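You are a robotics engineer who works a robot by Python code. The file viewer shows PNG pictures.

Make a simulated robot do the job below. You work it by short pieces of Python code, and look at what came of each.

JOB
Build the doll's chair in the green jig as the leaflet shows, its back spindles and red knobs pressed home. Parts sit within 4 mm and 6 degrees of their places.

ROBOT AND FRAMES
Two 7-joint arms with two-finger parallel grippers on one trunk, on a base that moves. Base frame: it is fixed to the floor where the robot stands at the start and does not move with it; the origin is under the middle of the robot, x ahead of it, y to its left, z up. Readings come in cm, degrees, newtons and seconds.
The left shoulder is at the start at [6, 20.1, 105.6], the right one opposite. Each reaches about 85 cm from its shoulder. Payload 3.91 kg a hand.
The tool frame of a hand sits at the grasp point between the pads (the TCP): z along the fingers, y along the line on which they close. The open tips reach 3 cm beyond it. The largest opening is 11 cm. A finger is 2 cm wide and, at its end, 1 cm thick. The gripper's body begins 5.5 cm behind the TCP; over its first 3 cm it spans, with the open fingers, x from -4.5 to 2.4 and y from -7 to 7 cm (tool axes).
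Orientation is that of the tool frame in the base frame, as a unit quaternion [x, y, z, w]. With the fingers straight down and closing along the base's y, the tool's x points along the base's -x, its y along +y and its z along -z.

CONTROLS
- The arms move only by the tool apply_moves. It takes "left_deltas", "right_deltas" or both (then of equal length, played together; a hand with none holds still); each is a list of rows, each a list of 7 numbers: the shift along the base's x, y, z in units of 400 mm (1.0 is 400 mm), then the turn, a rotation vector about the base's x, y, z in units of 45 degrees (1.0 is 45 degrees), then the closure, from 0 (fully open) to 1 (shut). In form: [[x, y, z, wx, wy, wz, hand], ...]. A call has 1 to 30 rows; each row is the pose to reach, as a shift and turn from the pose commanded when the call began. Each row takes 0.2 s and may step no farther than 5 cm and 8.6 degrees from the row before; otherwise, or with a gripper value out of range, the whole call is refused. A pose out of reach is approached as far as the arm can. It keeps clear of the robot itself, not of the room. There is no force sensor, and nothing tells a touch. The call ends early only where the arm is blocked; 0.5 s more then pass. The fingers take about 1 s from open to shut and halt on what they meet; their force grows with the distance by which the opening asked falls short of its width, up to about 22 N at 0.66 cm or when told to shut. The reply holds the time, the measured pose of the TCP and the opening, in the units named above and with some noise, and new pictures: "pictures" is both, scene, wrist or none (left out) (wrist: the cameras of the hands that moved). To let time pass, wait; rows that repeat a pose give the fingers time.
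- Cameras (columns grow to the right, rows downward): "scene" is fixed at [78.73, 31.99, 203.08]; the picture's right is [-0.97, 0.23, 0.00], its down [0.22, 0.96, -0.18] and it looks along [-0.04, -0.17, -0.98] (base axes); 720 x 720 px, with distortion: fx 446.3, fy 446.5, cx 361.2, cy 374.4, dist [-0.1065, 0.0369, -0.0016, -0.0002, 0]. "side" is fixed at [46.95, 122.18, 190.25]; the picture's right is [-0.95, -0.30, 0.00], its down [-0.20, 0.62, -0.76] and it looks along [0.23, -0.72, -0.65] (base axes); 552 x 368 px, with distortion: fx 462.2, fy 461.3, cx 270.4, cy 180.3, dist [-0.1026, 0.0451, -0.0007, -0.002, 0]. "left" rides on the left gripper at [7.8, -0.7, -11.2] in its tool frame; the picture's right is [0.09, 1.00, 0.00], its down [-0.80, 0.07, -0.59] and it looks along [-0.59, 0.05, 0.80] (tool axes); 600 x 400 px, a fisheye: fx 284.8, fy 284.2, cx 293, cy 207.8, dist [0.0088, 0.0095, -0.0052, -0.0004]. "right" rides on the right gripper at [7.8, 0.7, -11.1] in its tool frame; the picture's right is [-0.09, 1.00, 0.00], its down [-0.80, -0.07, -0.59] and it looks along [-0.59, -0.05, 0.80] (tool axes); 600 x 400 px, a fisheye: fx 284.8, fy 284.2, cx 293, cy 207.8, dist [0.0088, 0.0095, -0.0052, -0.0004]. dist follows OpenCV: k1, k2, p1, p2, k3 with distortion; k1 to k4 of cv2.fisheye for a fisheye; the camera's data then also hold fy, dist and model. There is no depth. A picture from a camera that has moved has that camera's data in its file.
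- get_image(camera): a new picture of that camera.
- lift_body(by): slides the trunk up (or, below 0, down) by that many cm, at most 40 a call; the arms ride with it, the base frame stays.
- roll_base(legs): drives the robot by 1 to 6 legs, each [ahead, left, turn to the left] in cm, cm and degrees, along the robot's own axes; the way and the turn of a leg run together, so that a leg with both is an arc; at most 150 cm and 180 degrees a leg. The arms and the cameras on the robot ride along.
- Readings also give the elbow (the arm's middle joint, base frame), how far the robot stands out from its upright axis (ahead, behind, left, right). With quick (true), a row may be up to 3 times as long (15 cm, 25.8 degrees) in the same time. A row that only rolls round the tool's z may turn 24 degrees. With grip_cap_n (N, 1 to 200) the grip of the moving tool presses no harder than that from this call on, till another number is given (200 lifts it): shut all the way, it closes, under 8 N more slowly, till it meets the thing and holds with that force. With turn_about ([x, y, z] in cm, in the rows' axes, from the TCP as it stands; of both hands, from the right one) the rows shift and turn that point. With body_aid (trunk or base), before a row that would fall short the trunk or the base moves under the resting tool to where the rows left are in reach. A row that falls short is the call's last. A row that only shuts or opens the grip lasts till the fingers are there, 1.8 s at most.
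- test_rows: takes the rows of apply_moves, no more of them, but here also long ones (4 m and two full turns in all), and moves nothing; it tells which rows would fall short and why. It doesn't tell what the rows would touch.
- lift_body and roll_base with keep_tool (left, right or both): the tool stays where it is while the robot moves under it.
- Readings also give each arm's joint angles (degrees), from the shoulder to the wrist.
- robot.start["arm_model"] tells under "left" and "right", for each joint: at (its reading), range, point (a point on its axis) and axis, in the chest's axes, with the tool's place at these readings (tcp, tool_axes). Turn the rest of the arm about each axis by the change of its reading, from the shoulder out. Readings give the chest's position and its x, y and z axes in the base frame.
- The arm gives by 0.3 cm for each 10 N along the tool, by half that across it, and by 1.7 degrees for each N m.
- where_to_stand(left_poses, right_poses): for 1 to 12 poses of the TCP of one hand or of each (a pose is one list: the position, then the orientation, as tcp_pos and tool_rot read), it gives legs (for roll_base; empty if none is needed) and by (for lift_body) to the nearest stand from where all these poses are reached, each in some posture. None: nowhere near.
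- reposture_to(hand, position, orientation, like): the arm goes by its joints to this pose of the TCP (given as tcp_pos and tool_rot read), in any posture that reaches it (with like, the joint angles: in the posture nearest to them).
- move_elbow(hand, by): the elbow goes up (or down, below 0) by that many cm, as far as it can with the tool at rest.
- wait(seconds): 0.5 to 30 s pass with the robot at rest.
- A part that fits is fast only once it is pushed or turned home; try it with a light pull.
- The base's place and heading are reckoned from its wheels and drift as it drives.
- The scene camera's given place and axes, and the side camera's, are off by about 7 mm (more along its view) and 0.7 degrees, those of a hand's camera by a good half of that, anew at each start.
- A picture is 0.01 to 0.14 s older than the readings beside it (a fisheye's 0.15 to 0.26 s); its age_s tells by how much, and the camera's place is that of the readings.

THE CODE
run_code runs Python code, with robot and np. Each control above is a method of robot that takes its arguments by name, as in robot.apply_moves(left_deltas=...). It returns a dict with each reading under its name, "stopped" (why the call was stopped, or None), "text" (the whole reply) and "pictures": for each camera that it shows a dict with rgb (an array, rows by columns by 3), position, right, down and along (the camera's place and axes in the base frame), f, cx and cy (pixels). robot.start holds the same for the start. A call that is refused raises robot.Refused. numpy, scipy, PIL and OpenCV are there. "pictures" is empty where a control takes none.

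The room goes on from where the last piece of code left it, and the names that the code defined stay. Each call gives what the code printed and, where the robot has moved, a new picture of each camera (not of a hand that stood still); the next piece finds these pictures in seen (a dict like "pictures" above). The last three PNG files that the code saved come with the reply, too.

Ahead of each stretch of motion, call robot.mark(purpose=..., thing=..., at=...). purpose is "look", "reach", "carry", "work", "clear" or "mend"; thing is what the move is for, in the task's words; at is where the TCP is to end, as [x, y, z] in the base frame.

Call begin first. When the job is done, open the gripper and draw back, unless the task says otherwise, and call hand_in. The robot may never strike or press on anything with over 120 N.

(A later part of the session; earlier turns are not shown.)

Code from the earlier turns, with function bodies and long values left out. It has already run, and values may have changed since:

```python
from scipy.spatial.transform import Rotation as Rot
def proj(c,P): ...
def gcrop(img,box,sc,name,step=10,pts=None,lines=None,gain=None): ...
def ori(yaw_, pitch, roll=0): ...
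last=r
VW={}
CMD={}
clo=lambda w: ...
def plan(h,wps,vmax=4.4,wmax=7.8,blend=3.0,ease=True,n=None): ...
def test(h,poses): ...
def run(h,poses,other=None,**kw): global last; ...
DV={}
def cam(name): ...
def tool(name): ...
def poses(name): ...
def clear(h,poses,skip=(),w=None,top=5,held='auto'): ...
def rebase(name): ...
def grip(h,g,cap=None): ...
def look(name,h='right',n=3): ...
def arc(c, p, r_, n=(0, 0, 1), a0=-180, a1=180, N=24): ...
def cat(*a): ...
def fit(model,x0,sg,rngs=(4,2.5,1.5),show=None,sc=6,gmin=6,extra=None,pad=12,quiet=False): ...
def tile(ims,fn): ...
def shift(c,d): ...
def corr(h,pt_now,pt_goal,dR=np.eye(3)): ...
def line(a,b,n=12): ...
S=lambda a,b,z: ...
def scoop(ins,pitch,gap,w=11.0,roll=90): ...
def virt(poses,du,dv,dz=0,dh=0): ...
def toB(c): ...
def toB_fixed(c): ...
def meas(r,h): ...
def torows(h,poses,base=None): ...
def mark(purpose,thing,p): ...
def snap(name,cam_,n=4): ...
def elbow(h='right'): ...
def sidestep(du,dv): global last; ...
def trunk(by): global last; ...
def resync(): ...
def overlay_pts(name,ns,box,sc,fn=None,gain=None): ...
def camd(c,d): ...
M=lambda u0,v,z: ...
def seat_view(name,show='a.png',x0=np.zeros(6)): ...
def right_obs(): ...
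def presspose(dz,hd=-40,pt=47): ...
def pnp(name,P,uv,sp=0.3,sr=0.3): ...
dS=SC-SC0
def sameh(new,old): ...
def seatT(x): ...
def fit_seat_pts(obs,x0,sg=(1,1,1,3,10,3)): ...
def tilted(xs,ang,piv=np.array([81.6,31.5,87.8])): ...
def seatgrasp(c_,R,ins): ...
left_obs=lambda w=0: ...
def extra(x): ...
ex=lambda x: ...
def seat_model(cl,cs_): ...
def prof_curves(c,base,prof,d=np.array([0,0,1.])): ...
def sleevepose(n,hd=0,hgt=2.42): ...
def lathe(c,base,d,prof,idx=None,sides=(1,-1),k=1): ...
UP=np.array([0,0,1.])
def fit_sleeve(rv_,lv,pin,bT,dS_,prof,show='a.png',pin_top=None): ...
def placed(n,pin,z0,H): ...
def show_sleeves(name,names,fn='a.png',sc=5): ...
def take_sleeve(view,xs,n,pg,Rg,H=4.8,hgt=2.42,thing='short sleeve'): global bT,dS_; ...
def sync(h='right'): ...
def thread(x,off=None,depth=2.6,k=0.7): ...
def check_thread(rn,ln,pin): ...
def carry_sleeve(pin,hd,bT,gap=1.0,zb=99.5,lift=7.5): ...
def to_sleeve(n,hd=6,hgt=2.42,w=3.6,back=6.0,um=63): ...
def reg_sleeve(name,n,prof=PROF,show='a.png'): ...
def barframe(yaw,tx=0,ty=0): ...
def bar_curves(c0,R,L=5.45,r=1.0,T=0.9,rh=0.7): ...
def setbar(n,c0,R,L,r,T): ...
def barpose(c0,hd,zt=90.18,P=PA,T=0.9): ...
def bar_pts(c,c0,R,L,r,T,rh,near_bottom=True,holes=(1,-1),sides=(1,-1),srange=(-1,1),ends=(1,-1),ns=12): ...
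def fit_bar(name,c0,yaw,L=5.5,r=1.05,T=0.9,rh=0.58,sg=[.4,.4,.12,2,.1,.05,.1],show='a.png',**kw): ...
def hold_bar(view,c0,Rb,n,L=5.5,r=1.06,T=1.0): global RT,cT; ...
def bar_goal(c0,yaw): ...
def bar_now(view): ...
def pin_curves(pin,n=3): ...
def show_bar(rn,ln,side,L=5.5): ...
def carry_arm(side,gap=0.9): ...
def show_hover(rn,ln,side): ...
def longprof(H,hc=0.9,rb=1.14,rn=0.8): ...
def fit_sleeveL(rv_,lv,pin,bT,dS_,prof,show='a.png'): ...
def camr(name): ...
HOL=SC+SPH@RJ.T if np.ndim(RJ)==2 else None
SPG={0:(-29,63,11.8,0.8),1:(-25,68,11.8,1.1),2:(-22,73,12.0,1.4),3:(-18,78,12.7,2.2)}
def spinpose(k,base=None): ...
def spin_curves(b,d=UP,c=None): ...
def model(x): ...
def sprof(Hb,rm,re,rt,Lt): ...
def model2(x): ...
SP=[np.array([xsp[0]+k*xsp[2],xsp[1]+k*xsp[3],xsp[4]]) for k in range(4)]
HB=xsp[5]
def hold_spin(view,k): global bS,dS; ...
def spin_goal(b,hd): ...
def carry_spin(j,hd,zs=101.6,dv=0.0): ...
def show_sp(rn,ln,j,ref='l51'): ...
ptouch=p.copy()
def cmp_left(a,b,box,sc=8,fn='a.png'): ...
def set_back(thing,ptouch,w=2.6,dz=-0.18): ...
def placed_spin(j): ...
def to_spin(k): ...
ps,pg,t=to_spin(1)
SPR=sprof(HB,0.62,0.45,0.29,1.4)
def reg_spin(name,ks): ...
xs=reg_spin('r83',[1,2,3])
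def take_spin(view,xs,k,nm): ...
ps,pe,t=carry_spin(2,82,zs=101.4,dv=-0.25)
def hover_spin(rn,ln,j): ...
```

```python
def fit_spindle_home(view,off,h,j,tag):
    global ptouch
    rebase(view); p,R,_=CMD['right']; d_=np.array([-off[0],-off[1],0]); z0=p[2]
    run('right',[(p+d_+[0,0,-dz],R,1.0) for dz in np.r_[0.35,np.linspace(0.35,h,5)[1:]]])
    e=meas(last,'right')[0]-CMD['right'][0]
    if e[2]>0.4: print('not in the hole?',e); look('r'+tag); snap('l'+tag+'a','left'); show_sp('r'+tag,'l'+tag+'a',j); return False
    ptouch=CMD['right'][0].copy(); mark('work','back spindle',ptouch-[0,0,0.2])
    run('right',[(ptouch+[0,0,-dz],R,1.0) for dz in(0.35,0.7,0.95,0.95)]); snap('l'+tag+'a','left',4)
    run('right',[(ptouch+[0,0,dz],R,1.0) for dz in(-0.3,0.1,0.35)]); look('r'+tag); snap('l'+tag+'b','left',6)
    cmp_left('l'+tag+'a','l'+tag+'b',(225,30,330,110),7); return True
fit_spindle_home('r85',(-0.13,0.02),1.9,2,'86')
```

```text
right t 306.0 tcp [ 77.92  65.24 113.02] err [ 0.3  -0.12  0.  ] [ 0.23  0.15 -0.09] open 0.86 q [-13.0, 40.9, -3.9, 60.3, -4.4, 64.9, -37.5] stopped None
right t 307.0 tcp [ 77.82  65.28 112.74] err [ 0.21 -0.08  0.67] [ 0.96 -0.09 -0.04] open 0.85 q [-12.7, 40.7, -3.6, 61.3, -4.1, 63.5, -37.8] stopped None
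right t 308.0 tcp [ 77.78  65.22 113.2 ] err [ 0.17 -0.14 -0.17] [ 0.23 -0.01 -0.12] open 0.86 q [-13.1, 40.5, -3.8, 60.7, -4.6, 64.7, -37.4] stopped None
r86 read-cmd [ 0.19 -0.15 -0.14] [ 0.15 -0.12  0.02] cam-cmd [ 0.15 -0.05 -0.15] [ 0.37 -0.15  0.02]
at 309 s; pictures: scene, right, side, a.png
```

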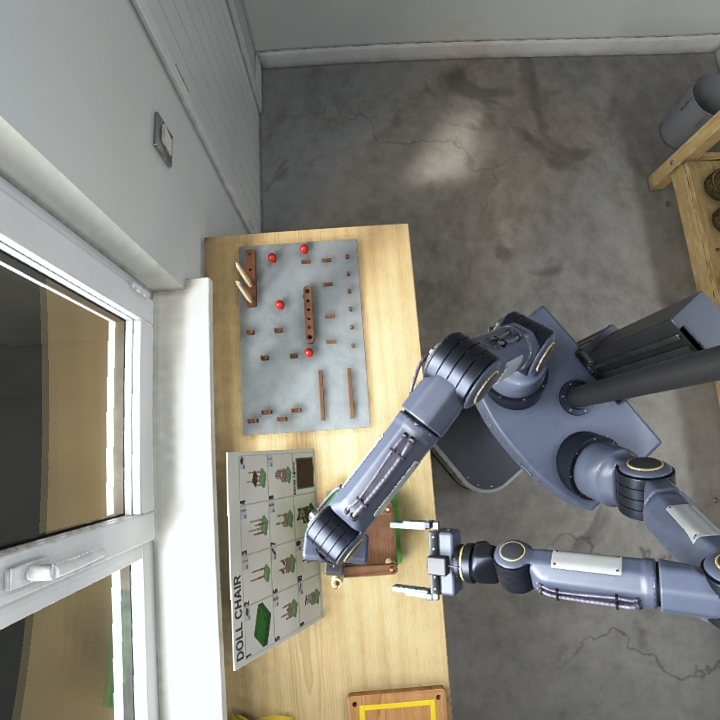

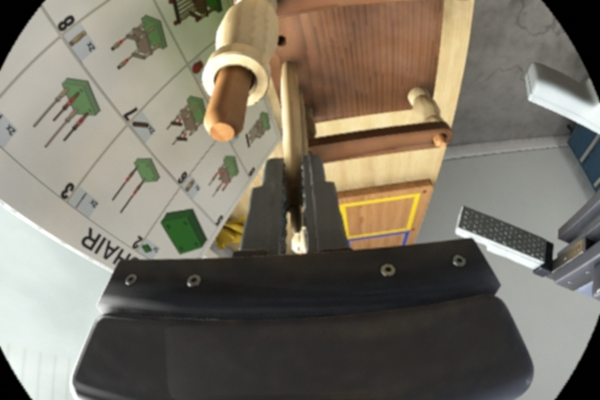

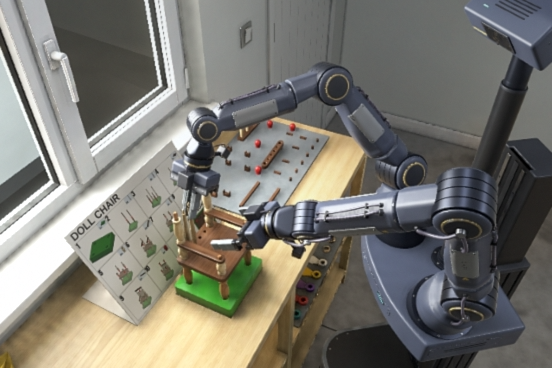

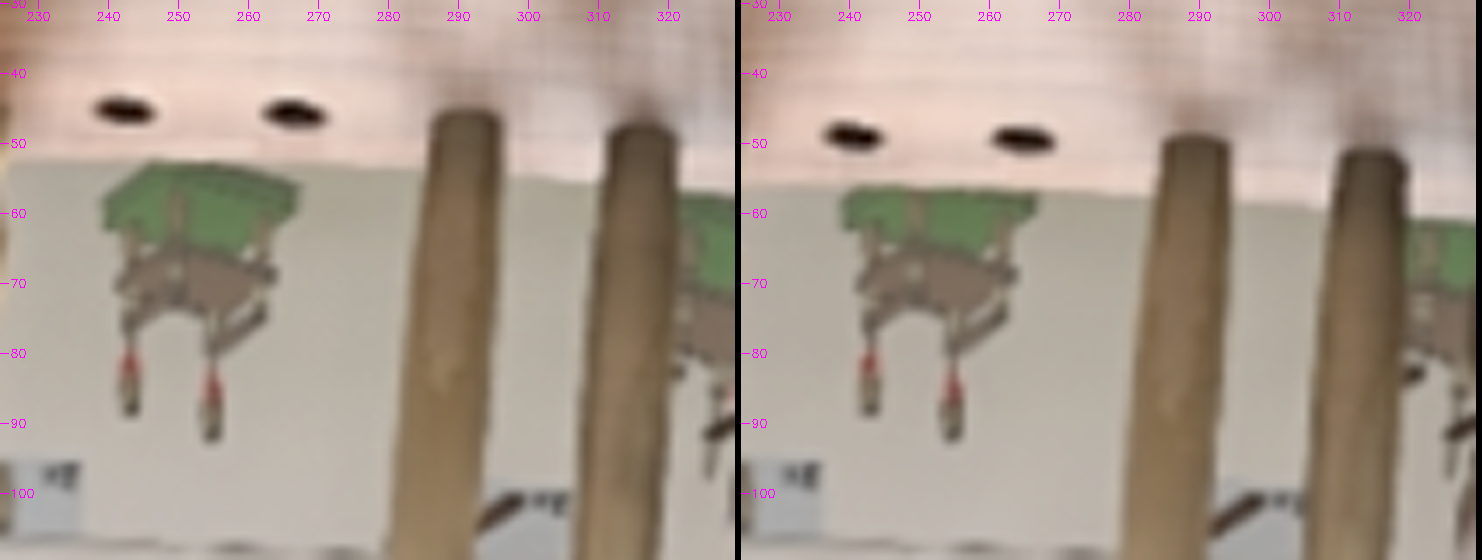

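```python
SPG[2]=(-22,73,11.7,0.9)
set_back('back spindle',ptouch,dz=-0.15); placed_spin(2); sync()
ps,pg,t=to_spin(2)
```

```text
right t 309.3 tcp [ 77.75  65.17 112.84] err [ 0.13 -0.19 -0.03] [0.3  0.2  0.09] open 0.86 q [-12.7, 40.7, -3.7, 61.0, -4.3, 64.3, -37.6] stopped None
right t 310.3 tcp [ 77.91  65.16 112.75] err [ 0.3  -0.2  -0.12] [0.38 0.28 0.11] open 2.52 q [-12.7, 40.7, -3.7, 61.0, -4.3, 64.2, -37.6] stopped None
sync [ 0.24 -0.14 -0.1 ] [0.41 0.24 0.06]
clear: [(('finger', 'ps2'), np.float64(0.56), 1), (('finger', 'ps3'), np.float64(0.78), 0), (('finger', 'sp2'), np.float64(1.23), 18), (('finger', 'sp3'), np.float64(1.38), 18), (('finger', 'legjBR'), np.float64(1.66), 3), (('finger', 'lBL'), np.float64(2.48), 0), (('finger', 'legjBL'), np.float64(3.09), 0)] rows 19
every row is in reach
at 310 s; pictures: scene, right, side
```

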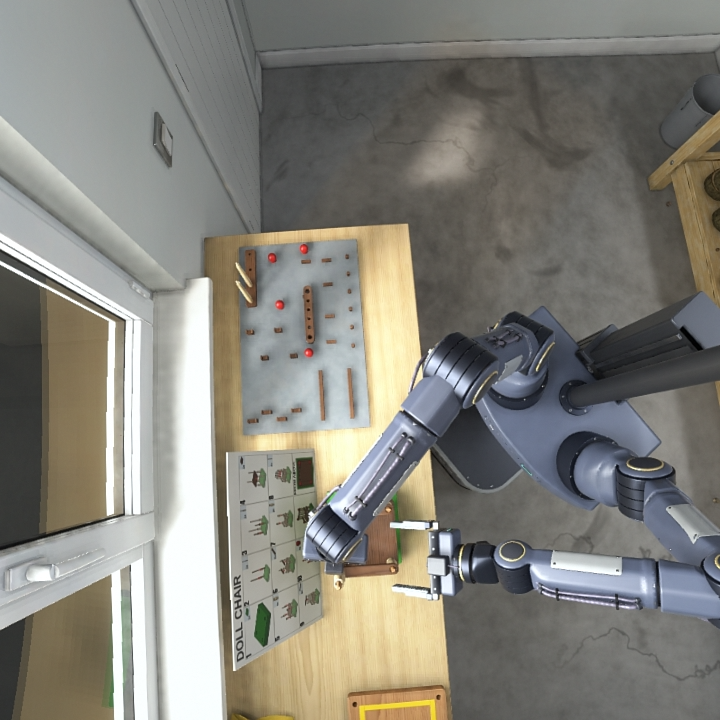

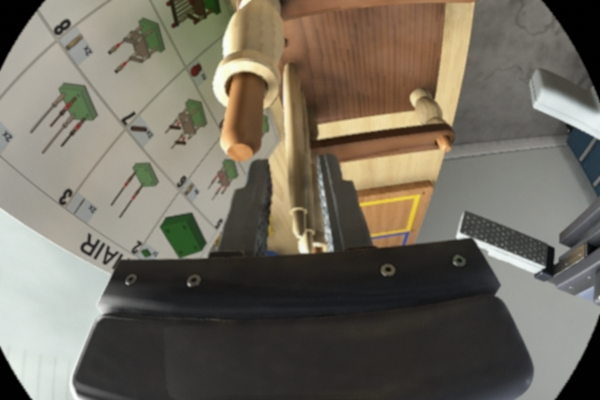

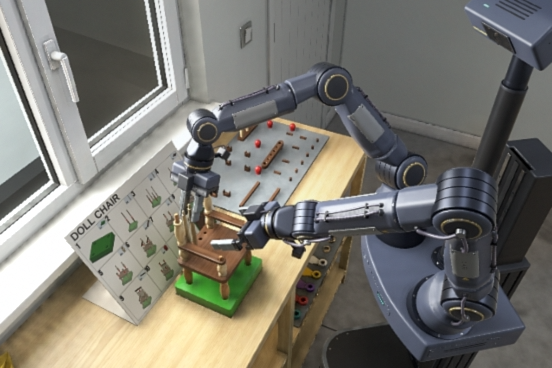

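```python
def to_spin(k):
    p0,R0_,g=CMD['right']; pg,Rg=spinpose(k); ph=pg-1.6*Rg[:,2]+[0,0,3.0]; h0=np.degrees(np.arctan2(R0_[1,2],R0_[0,2])); P0=np.degrees(np.arcsin(-R0_[2,2])); h1,P1=SPG[k][:2]
    if ph[2]<106.3: ph[2]=106.3
    o=lambda f:ori(h0+f*(h1-h0),P0+f*(P1-P0),180)
    p1=p0-0.8*R0_[:,2]+[0,0,6.0]
    wps=[(p1,R0_),(p1+[3.5,-3.5,1.0],o(0.06)),((87,30,116),o(0.5)),(ph+[-3,4,2.5],o(0.95)),(ph,Rg,clo(2.6))]
    ps=plan('right',wps,blend=2.0); clear('right',ps,w=2.6,top=7,held=None); t=test('right',ps+[(pg,Rg,clo(2.6)),(pg+[0,0,4],Rg,1)]); print(t); return ps,pg,t
ps,pg,t=to_spin(2)
if 'every row' in t:
    mark('reach','back spindle',pg); run('right',ps); look('r87'); xs=reg_spin('r87',[2,3])
```

```text
clear: [(('finger', 'ps2'), np.float64(0.63), 0), (('finger', 'ps3'), np.float64(0.74), 0), (('finger', 'sp2'), np.float64(1.34), 18), (('finger', 'sp3'), np.float64(1.5), 18), (('finger', 'legjBR'), np.float64(2.24), 3), (('finger', 'lBL'), np.float64(2.44), 0), (('finger', 'legjBL'), np.float64(3.04), 0)] rows 19
every row is in reach
right t 315.3 tcp [ 97.72   0.34 106.3 ] err [-0.   -0.03  0.  ] [ 0.05  0.25 -0.19] open 2.52 q [43.6, 44.7, -29.8, 33.0, 12.3, 70.9, -3.5] stopped None
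r87 read-cmd [-0.   -0.03 -0.02] [ 0.05  0.25 -0.19] cam-cmd [-0.02  0.16 -0.01] [-0.09  0.12 -0.04]
fit [ 0.07 -0.08  0.01] sd [0.03 0.01 0.04] [(49, 0.25)]
at 316 s; pictures: scene, right, side, a.png
```

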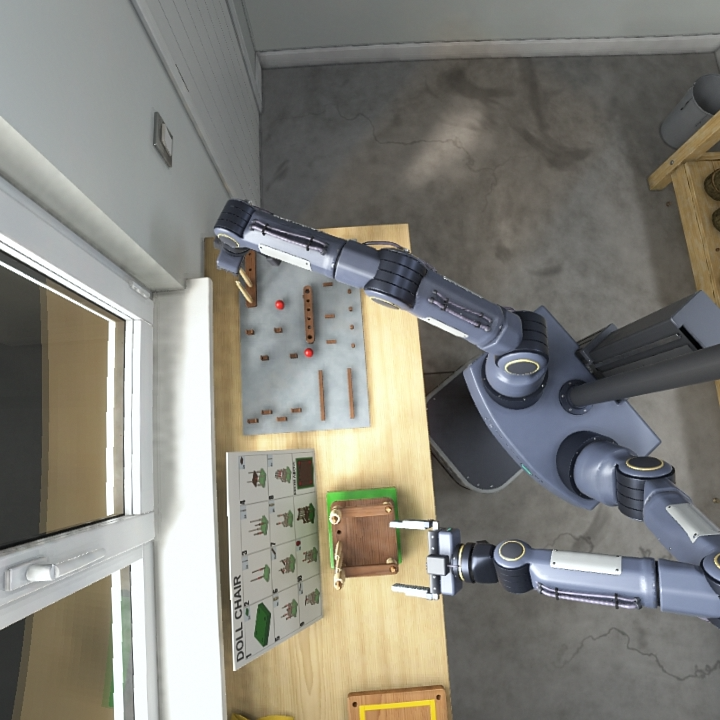

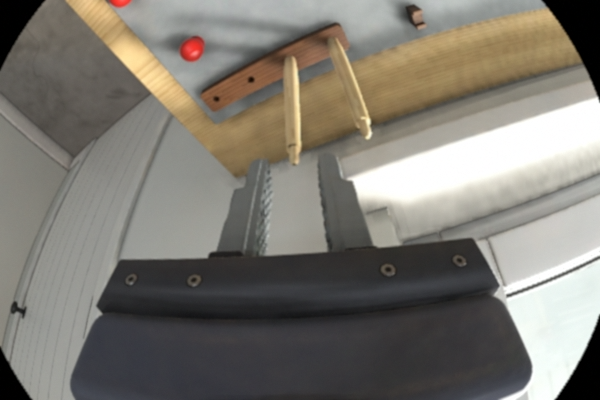

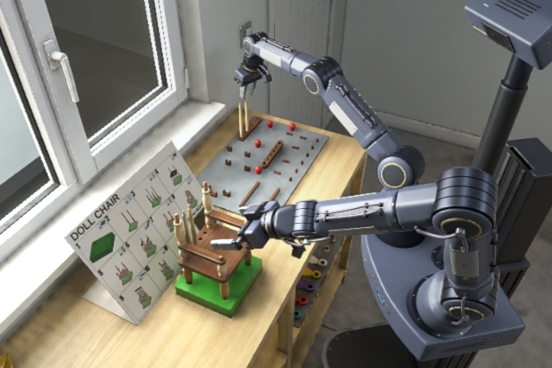

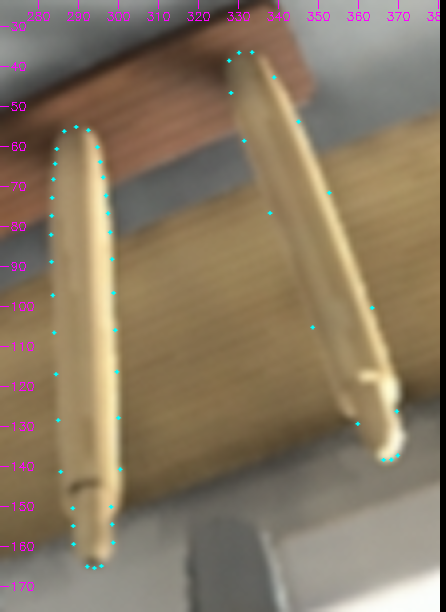

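```python
take_spin('r87',xs,2,'r88'); print(bS,dS)
ps,pe,t=carry_spin(1,77,zs=101.4,dv=-0.25)
```

```text
clear: [(('finger', 'sp2'), np.float64(0.78), 2), (('finger', 'sp3'), np.float64(0.93), 3), (('body', 'sp3'), np.float64(4.14), 3)] rows 4
right t 317.2 tcp [ 98.17   0.18 101.81] err [ 0.02 -0.02  0.23] [0.01 0.15 0.03] open 2.52 q [44.3, 47.3, -29.0, 36.4, 12.8, 64.9, -4.1] stopped None
right t 317.9 tcp [ 98.14   0.15 101.77] err [-0.01 -0.04  0.19] [ 0.05  0.39 -0.06] open 0.84 q [44.4, 47.3, -29.0, 36.4, 12.8, 65.0, -4.1] stopped None
r88 read-cmd [-0.01 -0.04  0.19] [ 0.05  0.39 -0.06] cam-cmd [-0.11  0.06  0.06] [-0.15  0.22 -0.07]
[ 3.44  0.   13.42] [-0.29  0.   -0.96]
clear: [(('held', 'seatP'), np.float64(0.53), 18), (('finger', 'ps2'), np.float64(0.77), 18), (('held', 'ps2'), np.float64(1.46), 18), (('held', 'holder'), np.float64(2.16), 0), (('finger', 'legjBR'), np.float64(2.34), 18), (('finger', 'sp3'), np.float64(2.45), 0), (('held', 'aR'), np.float64(2.54), 17), (('finger', 'lBR'), np.float64(2.6), 18)] rows 19
clear: [(('finger', 'ps2'), np.float64(0.57), 1), (('finger', 'legjBR'), np.float64(1.93), 1), (('finger', 'lBR'), np.float64(2.19), 1), (('body', 'legjBR'), np.float64(2.29), 1), (('finger', 'ps3'), np.float64(2.88), 1), (('finger', 'lBL'), np.float64(4.65), 1)] rows 2
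every row is in reach
at 318 s; pictures: scene, right, side
```

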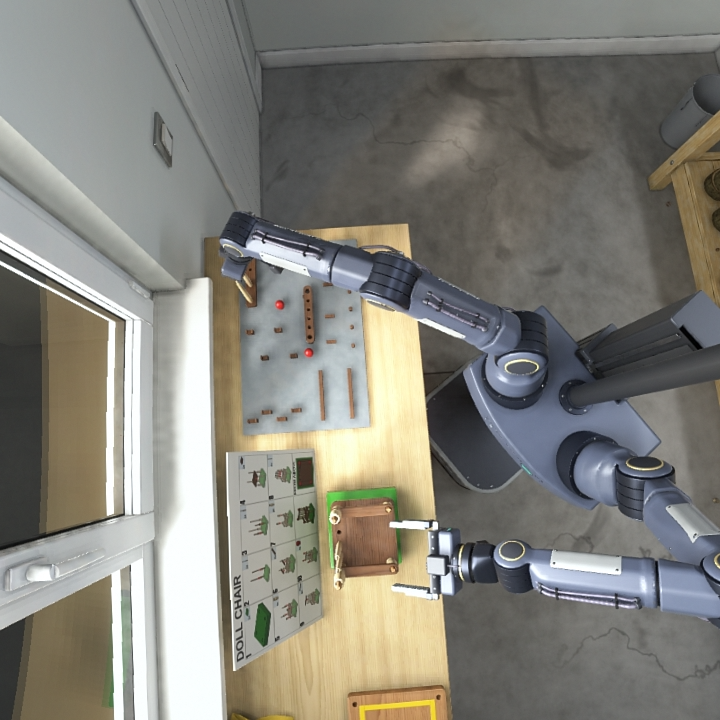

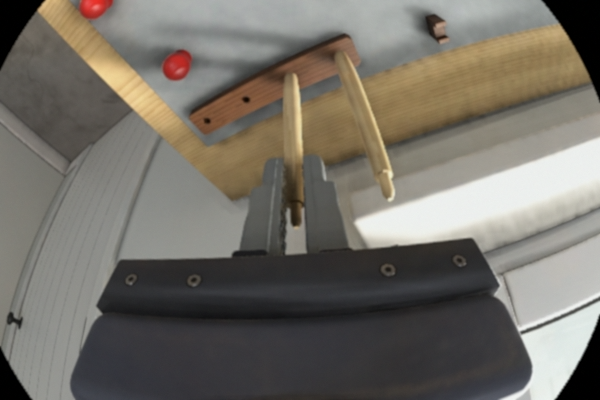

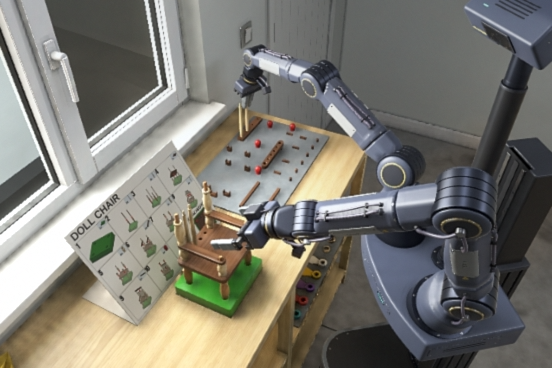

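```python
ps,pe,t=carry_spin(1,75,zs=101.4,dv=-0.15)
mark('carry','back spindle',pe); run('right',ps); hover_spin('r89','l57',1)
```

```text
clear: [(('held', 'seatP'), np.float64(0.53), 18), (('finger', 'ps2'), np.float64(0.64), 18), (('held', 'ps2'), np.float64(1.36), 18), (('held', 'holder'), np.float64(2.16), 0), (('finger', 'legjBR'), np.float64(2.4), 18), (('finger', 'sp3'), np.float64(2.45), 0), (('held', 'aR'), np.float64(2.62), 17), (('finger', 'lBR'), np.float64(2.66), 18)] rows 19
clear: [(('finger', 'ps2'), np.float64(0.55), 1), (('finger', 'legjBR'), np.float64(1.89), 1), (('finger', 'lBR'), np.float64(2.16), 1), (('body', 'legjBR'), np.float64(2.29), 1), (('finger', 'ps3'), np.float64(2.84), 1), (('finger', 'lBL'), np.float64(4.61), 1)] rows 2
every row is in reach
right t 323.3 tcp [ 77.46  62.82 115.35] err [-0.19  0.05  0.11] [ 0.65  0.01 -0.06] open 0.84 q [-14.4, 38.2, -4.2, 60.0, -9.1, 70.5, -28.1] stopped None
r89 read-cmd [-0.2   0.03  0.11] [ 0.65  0.01 -0.06] cam-cmd [-0.33  0.35  0.2 ] [ 0.64 -0.12 -0.07]
shoulder [ 77.55  63.67 101.56] - hole [-0.25  0.2   2.06] [-0.   -0.01  1.  ]
right hole/shoulder/tip [[286.1, 64.9], [290.0, 76.2], [289.8, 71.9]]
at 324 s; pictures: scene, right, side, a.png
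```

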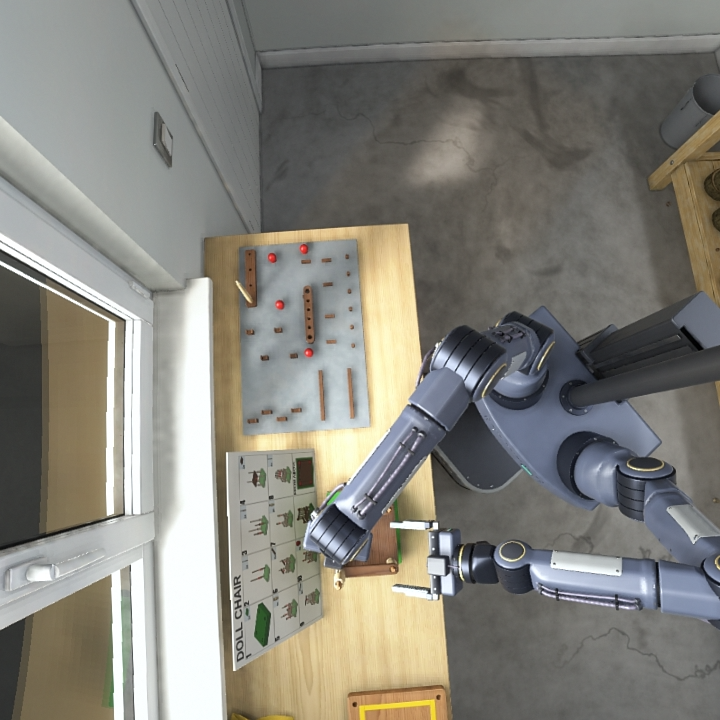

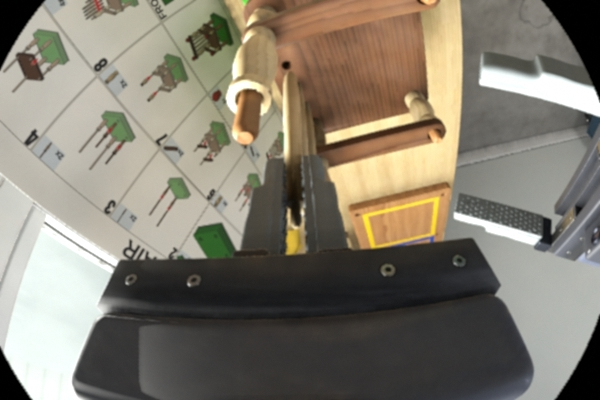

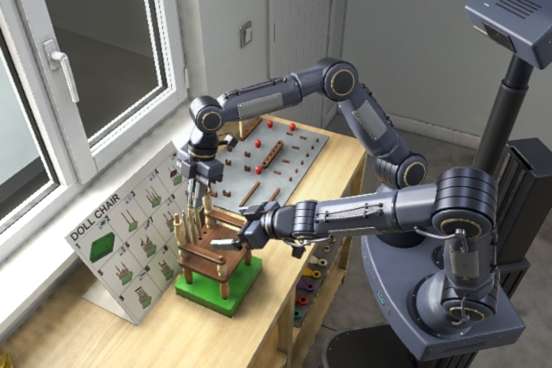

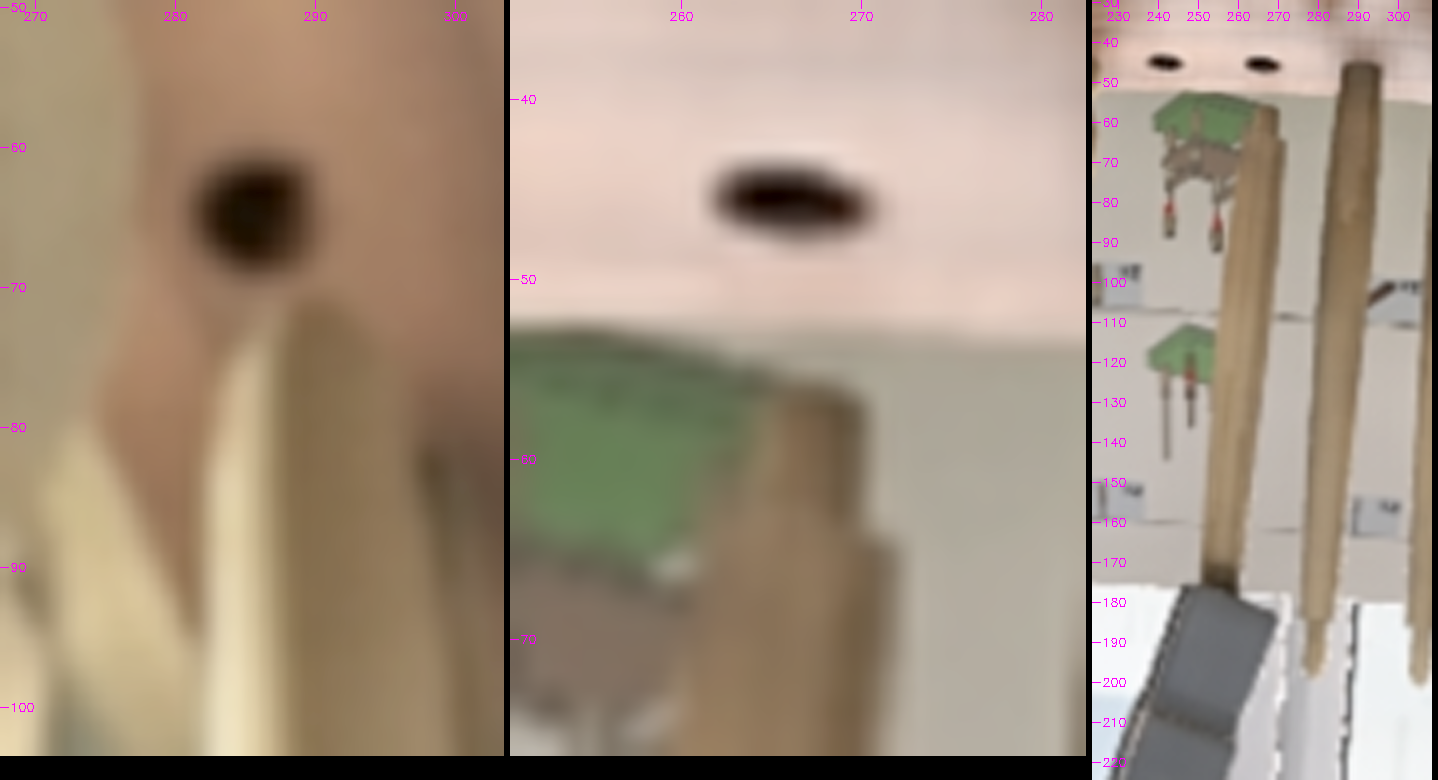

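```python
rebase('r89'); p,R,_=CMD['right']; b=p+R@bS
pgo,Rgo=corr('right',b,b+[0.17,-0.15,-0.75],Rot.from_euler('x',-0.45,degrees=True).as_matrix())
run('right',plan('right',[(pgo,Rgo)],vmax=1.0)); hover_spin('r90','l58',1)
```

```text
right t 324.5 tcp [ 77.78  62.69 114.44] err [ 0.22 -0.23 -0.21] [-0.2   0.11 -0.08] open 0.84 q [-13.9, 38.7, -4.3, 60.4, -9.2, 70.0, -28.4] stopped None
r90 read-cmd [ 0.2  -0.21 -0.19] [-0.2   0.11 -0.08] cam-cmd [-0.03 -0.09 -0.08] [-0.12 -0.04 -0.02]
shoulder [ 77.8   63.33 100.67] - hole [-0.01 -0.14  1.17] [-0. -0.  1.]
right hole/shoulder/tip [[290.2, 71.6], [290.0, 76.2], [289.8, 71.9]]
at 325 s; pictures: scene, right, side, a.png
```

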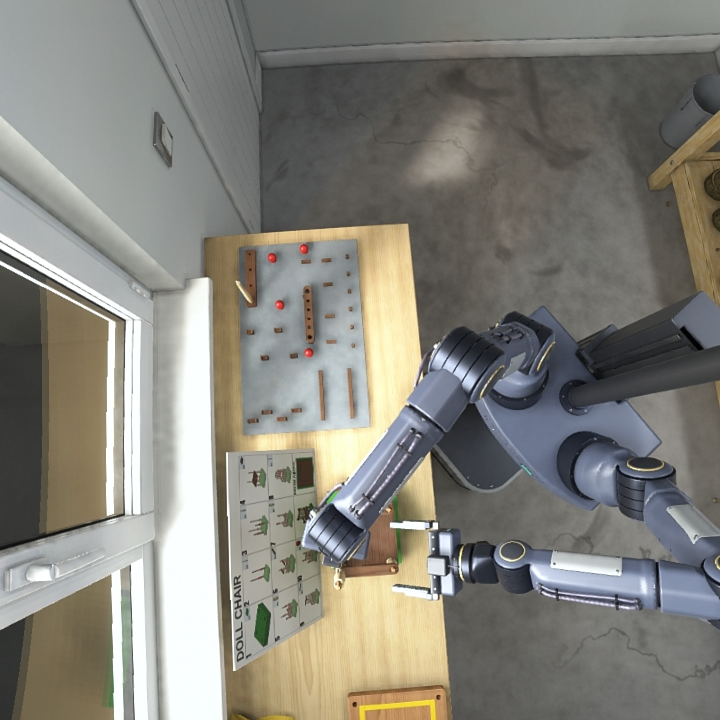

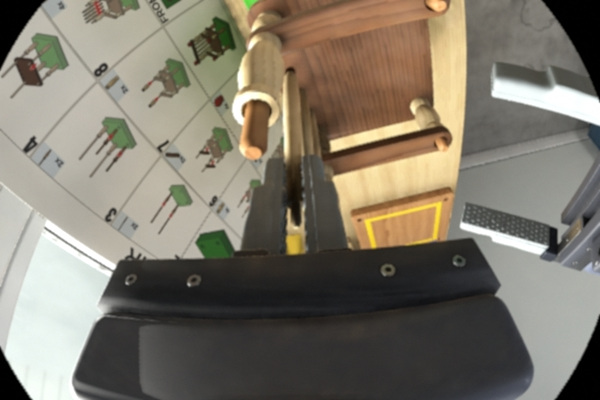

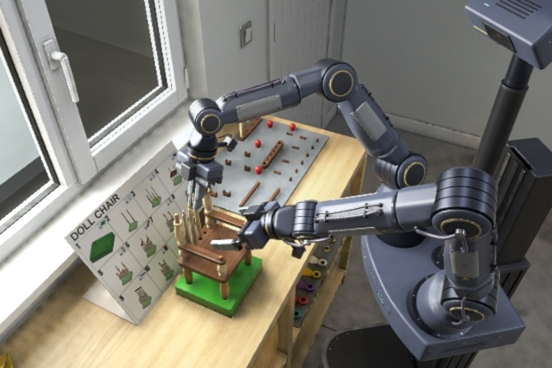

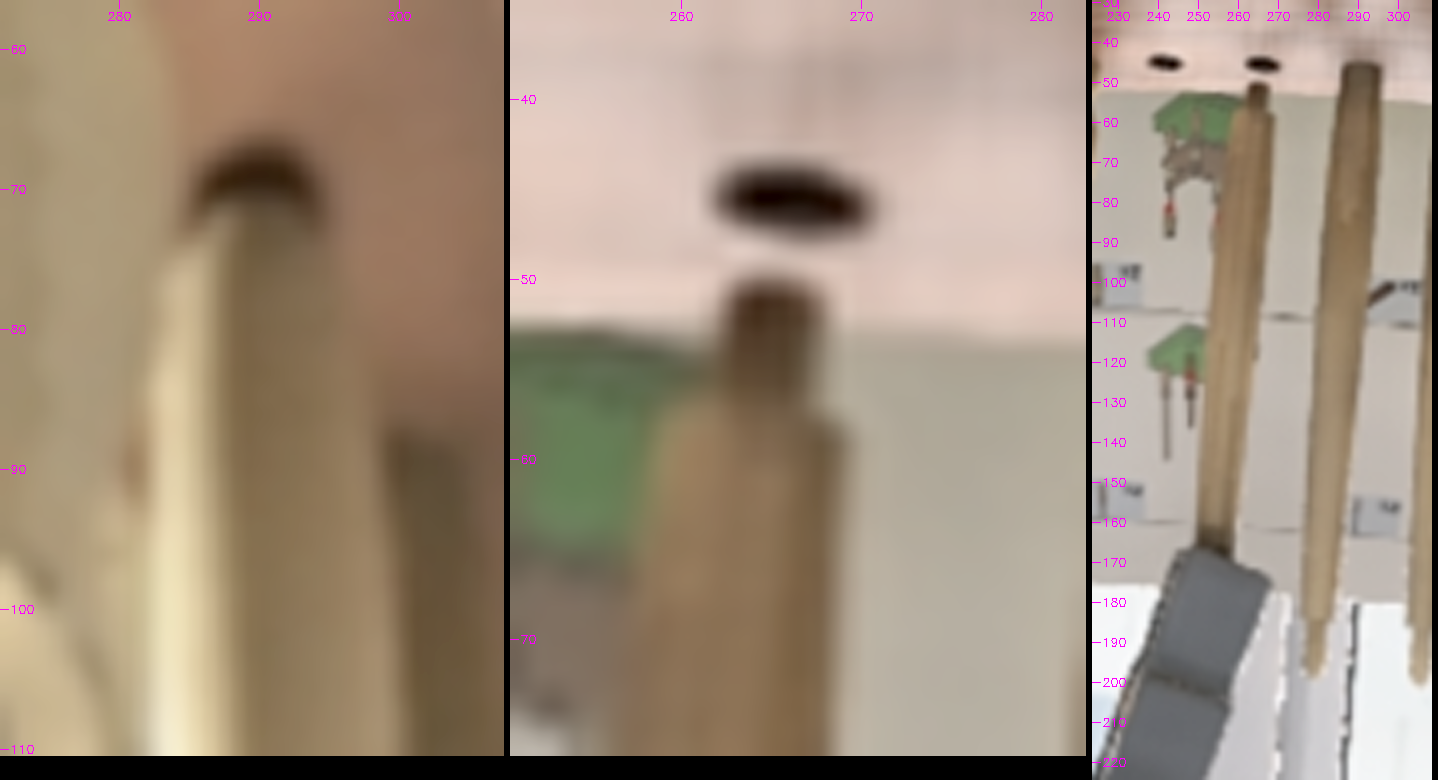

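```python
fit_spindle_home('r90',(0.02,-0.08),1.33,1,'91')
```

```text
right t 326.5 tcp [ 77.68  62.78 113.21] err [ 0.06 -0.07  0.03] [-0.04  0.08 -0.03] open 0.84 q [-14.7, 39.2, -6.5, 62.0, -7.6, 67.9, -29.4] stopped None
right t 327.4 tcp [ 77.73  62.75 112.93] err [ 0.11 -0.1   0.7 ] [ 0.52 -0.21  0.02] open 0.85 q [-14.3, 39.1, -6.3, 62.8, -7.4, 66.5, -29.6] stopped None
right t 328.4 tcp [ 77.9   62.67 113.31] err [ 0.28 -0.18 -0.22] [-0.14 -0.01  0.06] open 0.84 q [-14.7, 39.2, -6.5, 61.7, -7.8, 68.2, -29.5] stopped None
r91 read-cmd [ 0.29 -0.19 -0.21] [-0.06 -0.1   0.05] cam-cmd [ 0.19  0.04 -0.14] [ 0.02 -0.19  0.03]
at 329 s; pictures: scene, right, side, a.png
```

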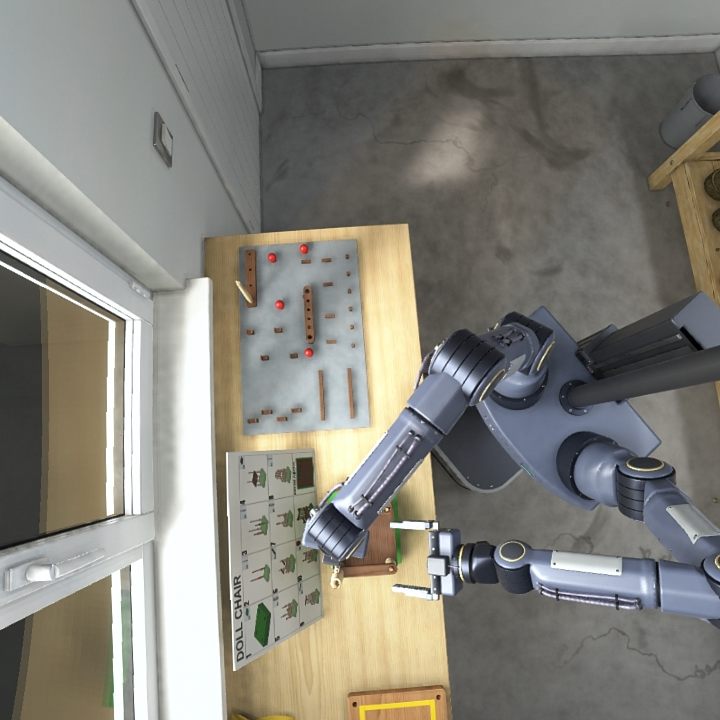

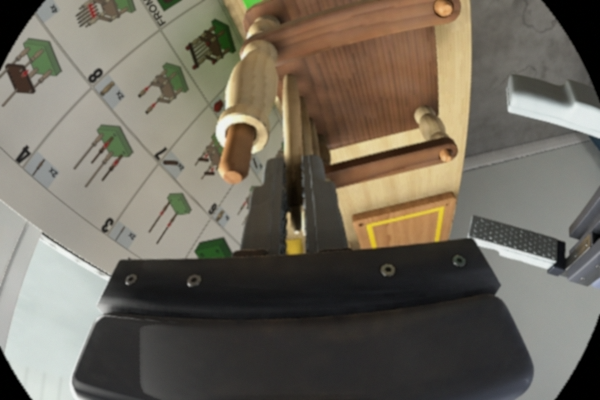

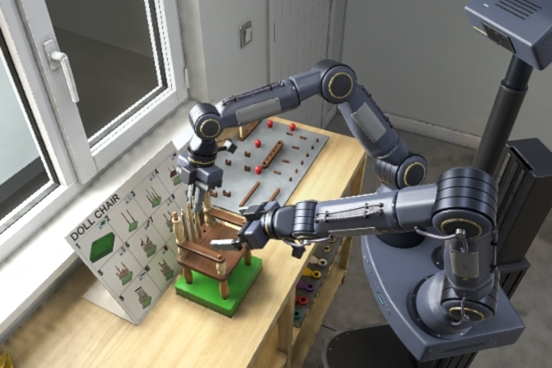

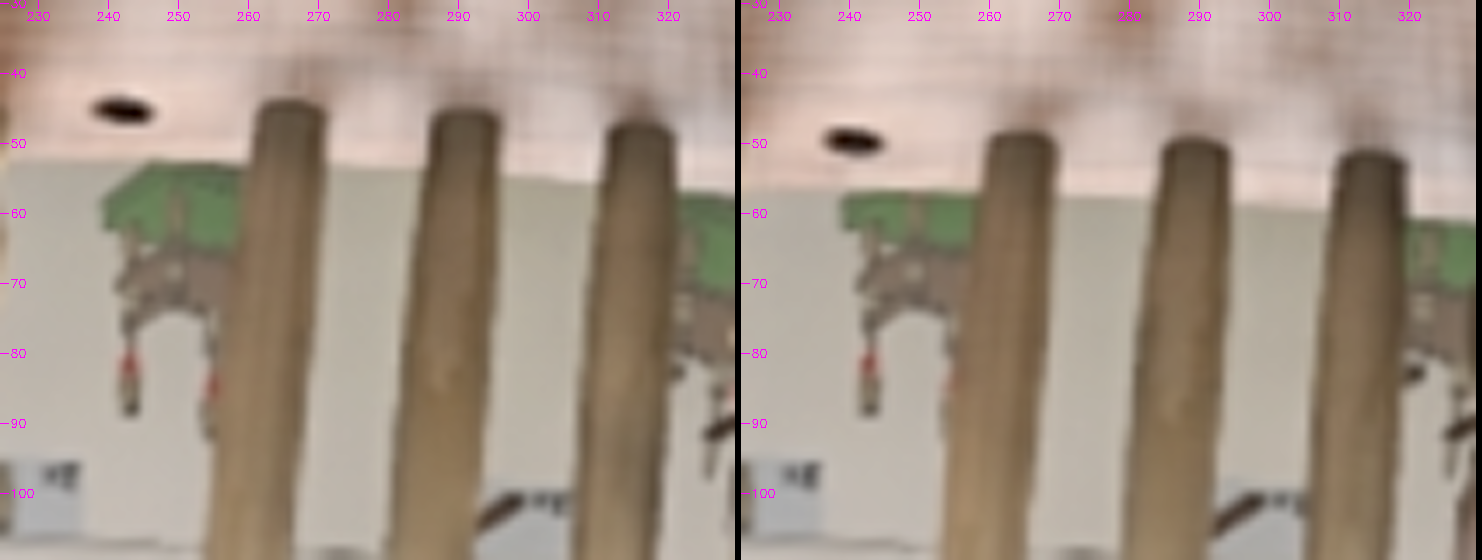

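```python
set_back('back spindle',ptouch,dz=-0.15); placed_spin(1); sync()
ps,pg,t=to_spin(3)
```

```text
right t 329.5 tcp [ 77.95  62.77 112.95] err [ 0.33 -0.08 -0.08] [ 0.19 -0.02 -0.03] open 0.84 q [-14.4, 39.3, -6.4, 62.0, -7.6, 67.6, -29.5] stopped None
right t 330.3 tcp [ 77.96  62.85 113.04] err [0.33 0.   0.01] [ 0.19 -0.02 -0.03] open 2.66 q [-14.4, 39.3, -6.4, 62.0, -7.6, 67.7, -29.6] stopped None
sync [ 0.25 -0.05 -0.02] [0.18 0.03 0.01]
clear: [(('finger', 'ps1'), np.float64(0.56), 0), (('finger', 'ps2'), np.float64(0.7), 0), (('finger', 'sp3'), np.float64(1.26), 17), (('finger', 'legjBR'), np.float64(2.08), 3), (('finger', 'lBR'), np.float64(2.38), 0), (('finger', 'ps3'), np.float64(2.92), 0), (('body', 'legjBR'), np.float64(3.35), 0)] rows 18
every row is in reach
at 330 s; pictures: scene, right, side
```

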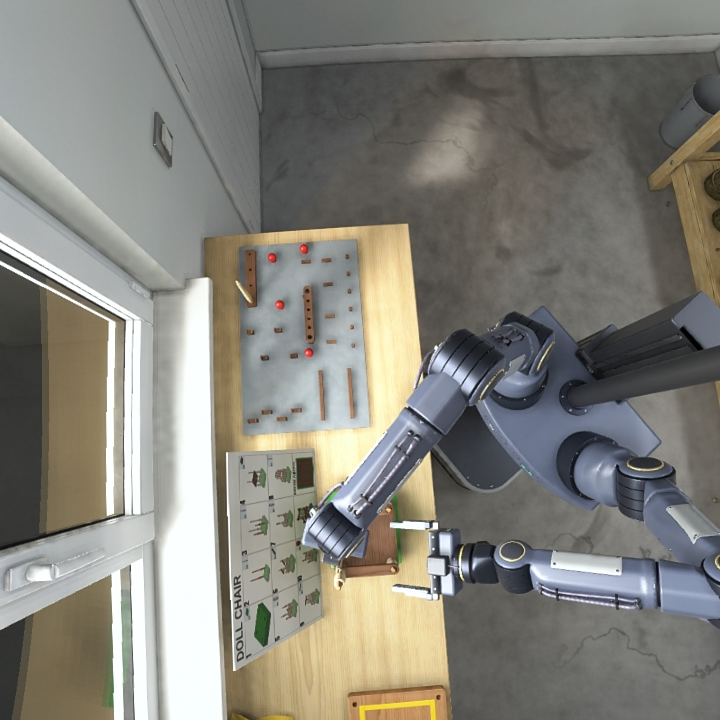

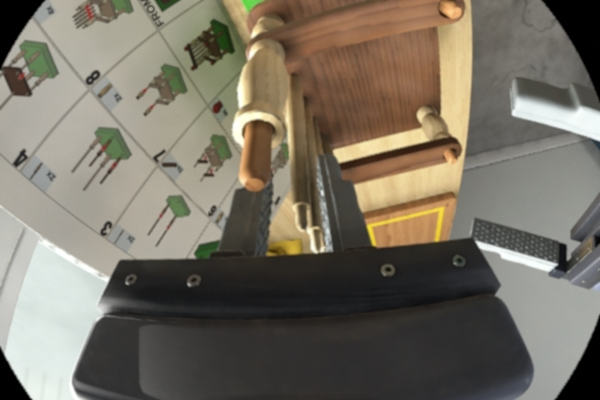

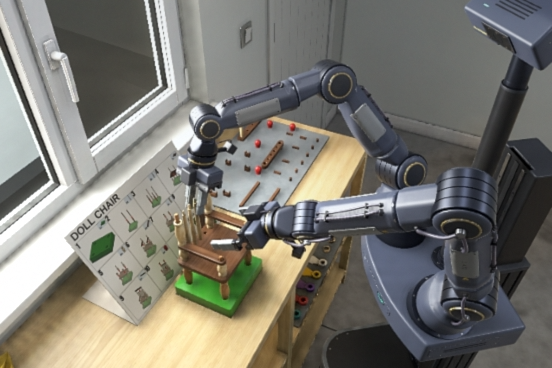

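```python
mark('reach','back spindle',pg); run('right',ps); look('r92'); xs=reg_spin('r92',[3])
```

```text
right t 335.0 tcp [ 98.09   4.68 106.32] err [-0.1   0.09  0.02] [-0.01  0.53  0.15] open 2.66 q [41.4, 47.0, -27.8, 28.7, 10.0, 78.2, -3.3] stopped None
r92 read-cmd [-0.1   0.08  0.02] [-0.01  0.53  0.15] cam-cmd [-0.22  0.24 -0.08] [-0.19  0.2   0.22]
fit [ 0.07 -0.23  0.05] sd [0.07 0.03 0.12] [(32, 0.38)]
at 336 s; pictures: scene, right, side, a.png
```

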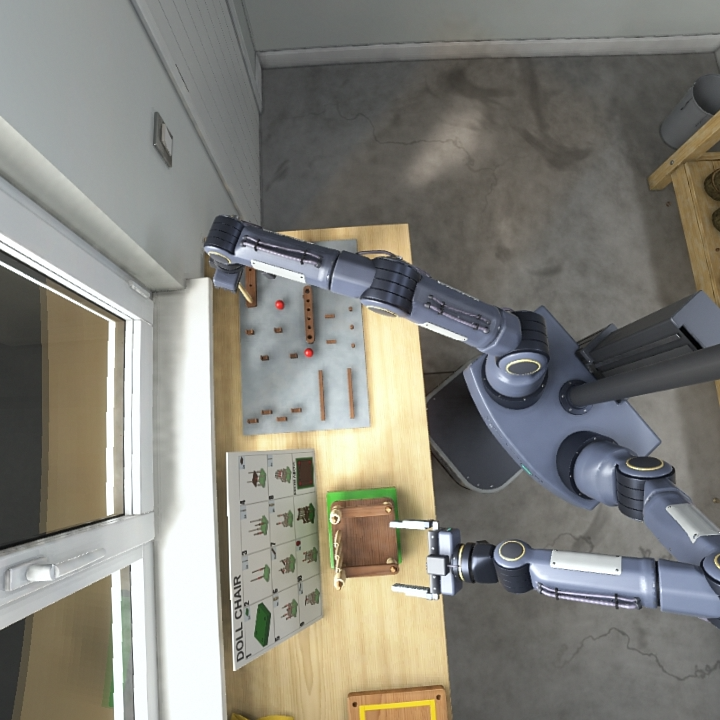

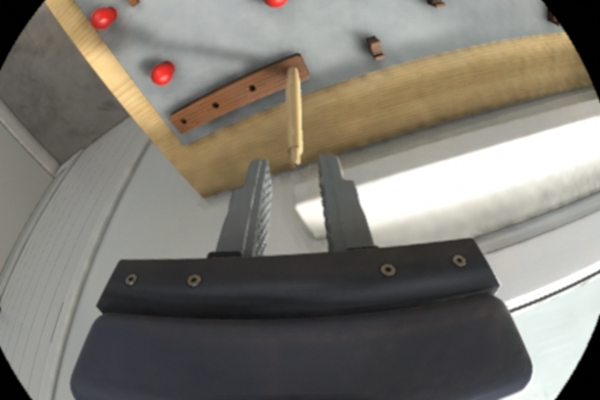

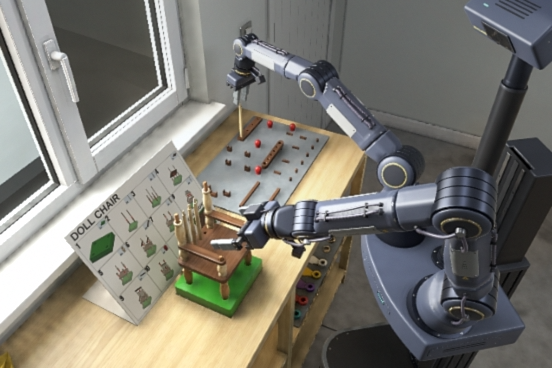

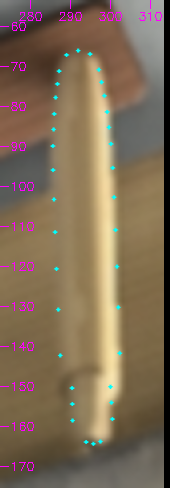

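```python
take_spin('r92',xs*[1,1,0.3],3,'r93'); print(bS,dS)
def carry_spin2(j,hd,zs=101.4,dv=0.0):
    ph,Rp=spin_goal(np.r_[HOL[j][:2]+[0,dv],zs],hd); p0,R0g=CMD['right'][:2]; P=np.degrees(np.arcsin(-Rp[2,2])); h0=np.degrees(np.arctan2(R0g[1,2],R0g[0,2]))
    o=lambda f:ori(h0+f*(hd-h0),P,180)
    sv=list(CMD['right']); first=[(p0+[0,0,0.8],R0g,1.0),(p0+[0,0,2.6],R0g,1.0)]; CMD['right']=list(first[-1])
    wps=[(p0+[-0.8,0,4.5],R0g),(p0+[-7,4,9],o(0.1)),((85,30,ph[2]+2),o(0.58)),((82.8,54,ph[2]+4.2),o(0.97)),(ph+[3.8,0,4.4],o(1)),(ph+[0,0,3.8],Rp)]
    ps=plan('right',wps,blend=1.5); ps+=[(ph+[0,0,dz],Rp,1.0) for dz in(2.4,0.8,0)]; clear('right',ps,w=0.9,top=8); pe=ph+[0,-dv,99.45-zs]
    CMD['right']=list(ps[-1]); clear('right',plan('right',[(pe-[0,0,0.3],Rp)]),w=0.9,top=6,held=None); CMD['right']=sv
    ps=first+ps; t=test('right',ps+[(pe-[0,0,1],Rp,1)]); print(t)
    return ps,pe,t
ps,pe,t=carry_spin2(0,89)
```

```text
clear: [(('finger', 'sp3'), np.float64(0.77), 1), (('body', 'sp3'), np.float64(4.27), 3), (('finger', 'sill'), np.float64(5.45), 3)] rows 4
right t 336.8 tcp [ 98.49   4.55 101.25] err [-0.02  0.05 -0.1 ] [-0.01  0.53  0.15] open 2.66 q [41.8, 49.4, -27.2, 33.3, 10.3, 71.3, -3.7] stopped None
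right t 337.7 tcp [ 98.5    4.52 101.27] err [-0.02  0.02 -0.08] [-0.16 -0.04  0.12] open 0.85 q [41.7, 49.0, -27.2, 34.0, 10.3, 70.6, -3.8] stopped None
r93 read-cmd [-0.02  0.02 -0.08] [-0.16 -0.04  0.12] cam-cmd [-0.21  0.16 -0.02] [-0.25 -0.27  0.22]
[ 2.68  0.   13.18] [-0.21  0.   -0.98]
clear: [(('finger', 'ps1'), np.float64(0.51), 21), (('held', 'seatP'), np.float64(0.53), 21), (('held', 'sBR'), np.float64(0.77), 19), (('finger', 'legjBR'), np.float64(0.84), 21), (('finger', 'lBR'), np.float64(0.87), 21), (('held', 'lBR'), np.float64(0.87), 18), (('held', 'aR'), np.float64(0.92), 18), (('held', 'ps1'), np.float64(1.21), 21)] rows 22
clear: [(('finger', 'lBR'), np.float64(0.4), 1), (('finger', 'legjBR'), np.float64(0.4), 1), (('finger', 'ps1'), np.float64(0.51), 0), (('body', 'legjBR'), np.float64(2.25), 1), (('finger', 'ps2'), np.float64(2.83), 0), (('finger', 'aR'), np.float64(4.26), 1)] rows 2
every row is in reach
at 338 s; pictures: scene, right, side
```

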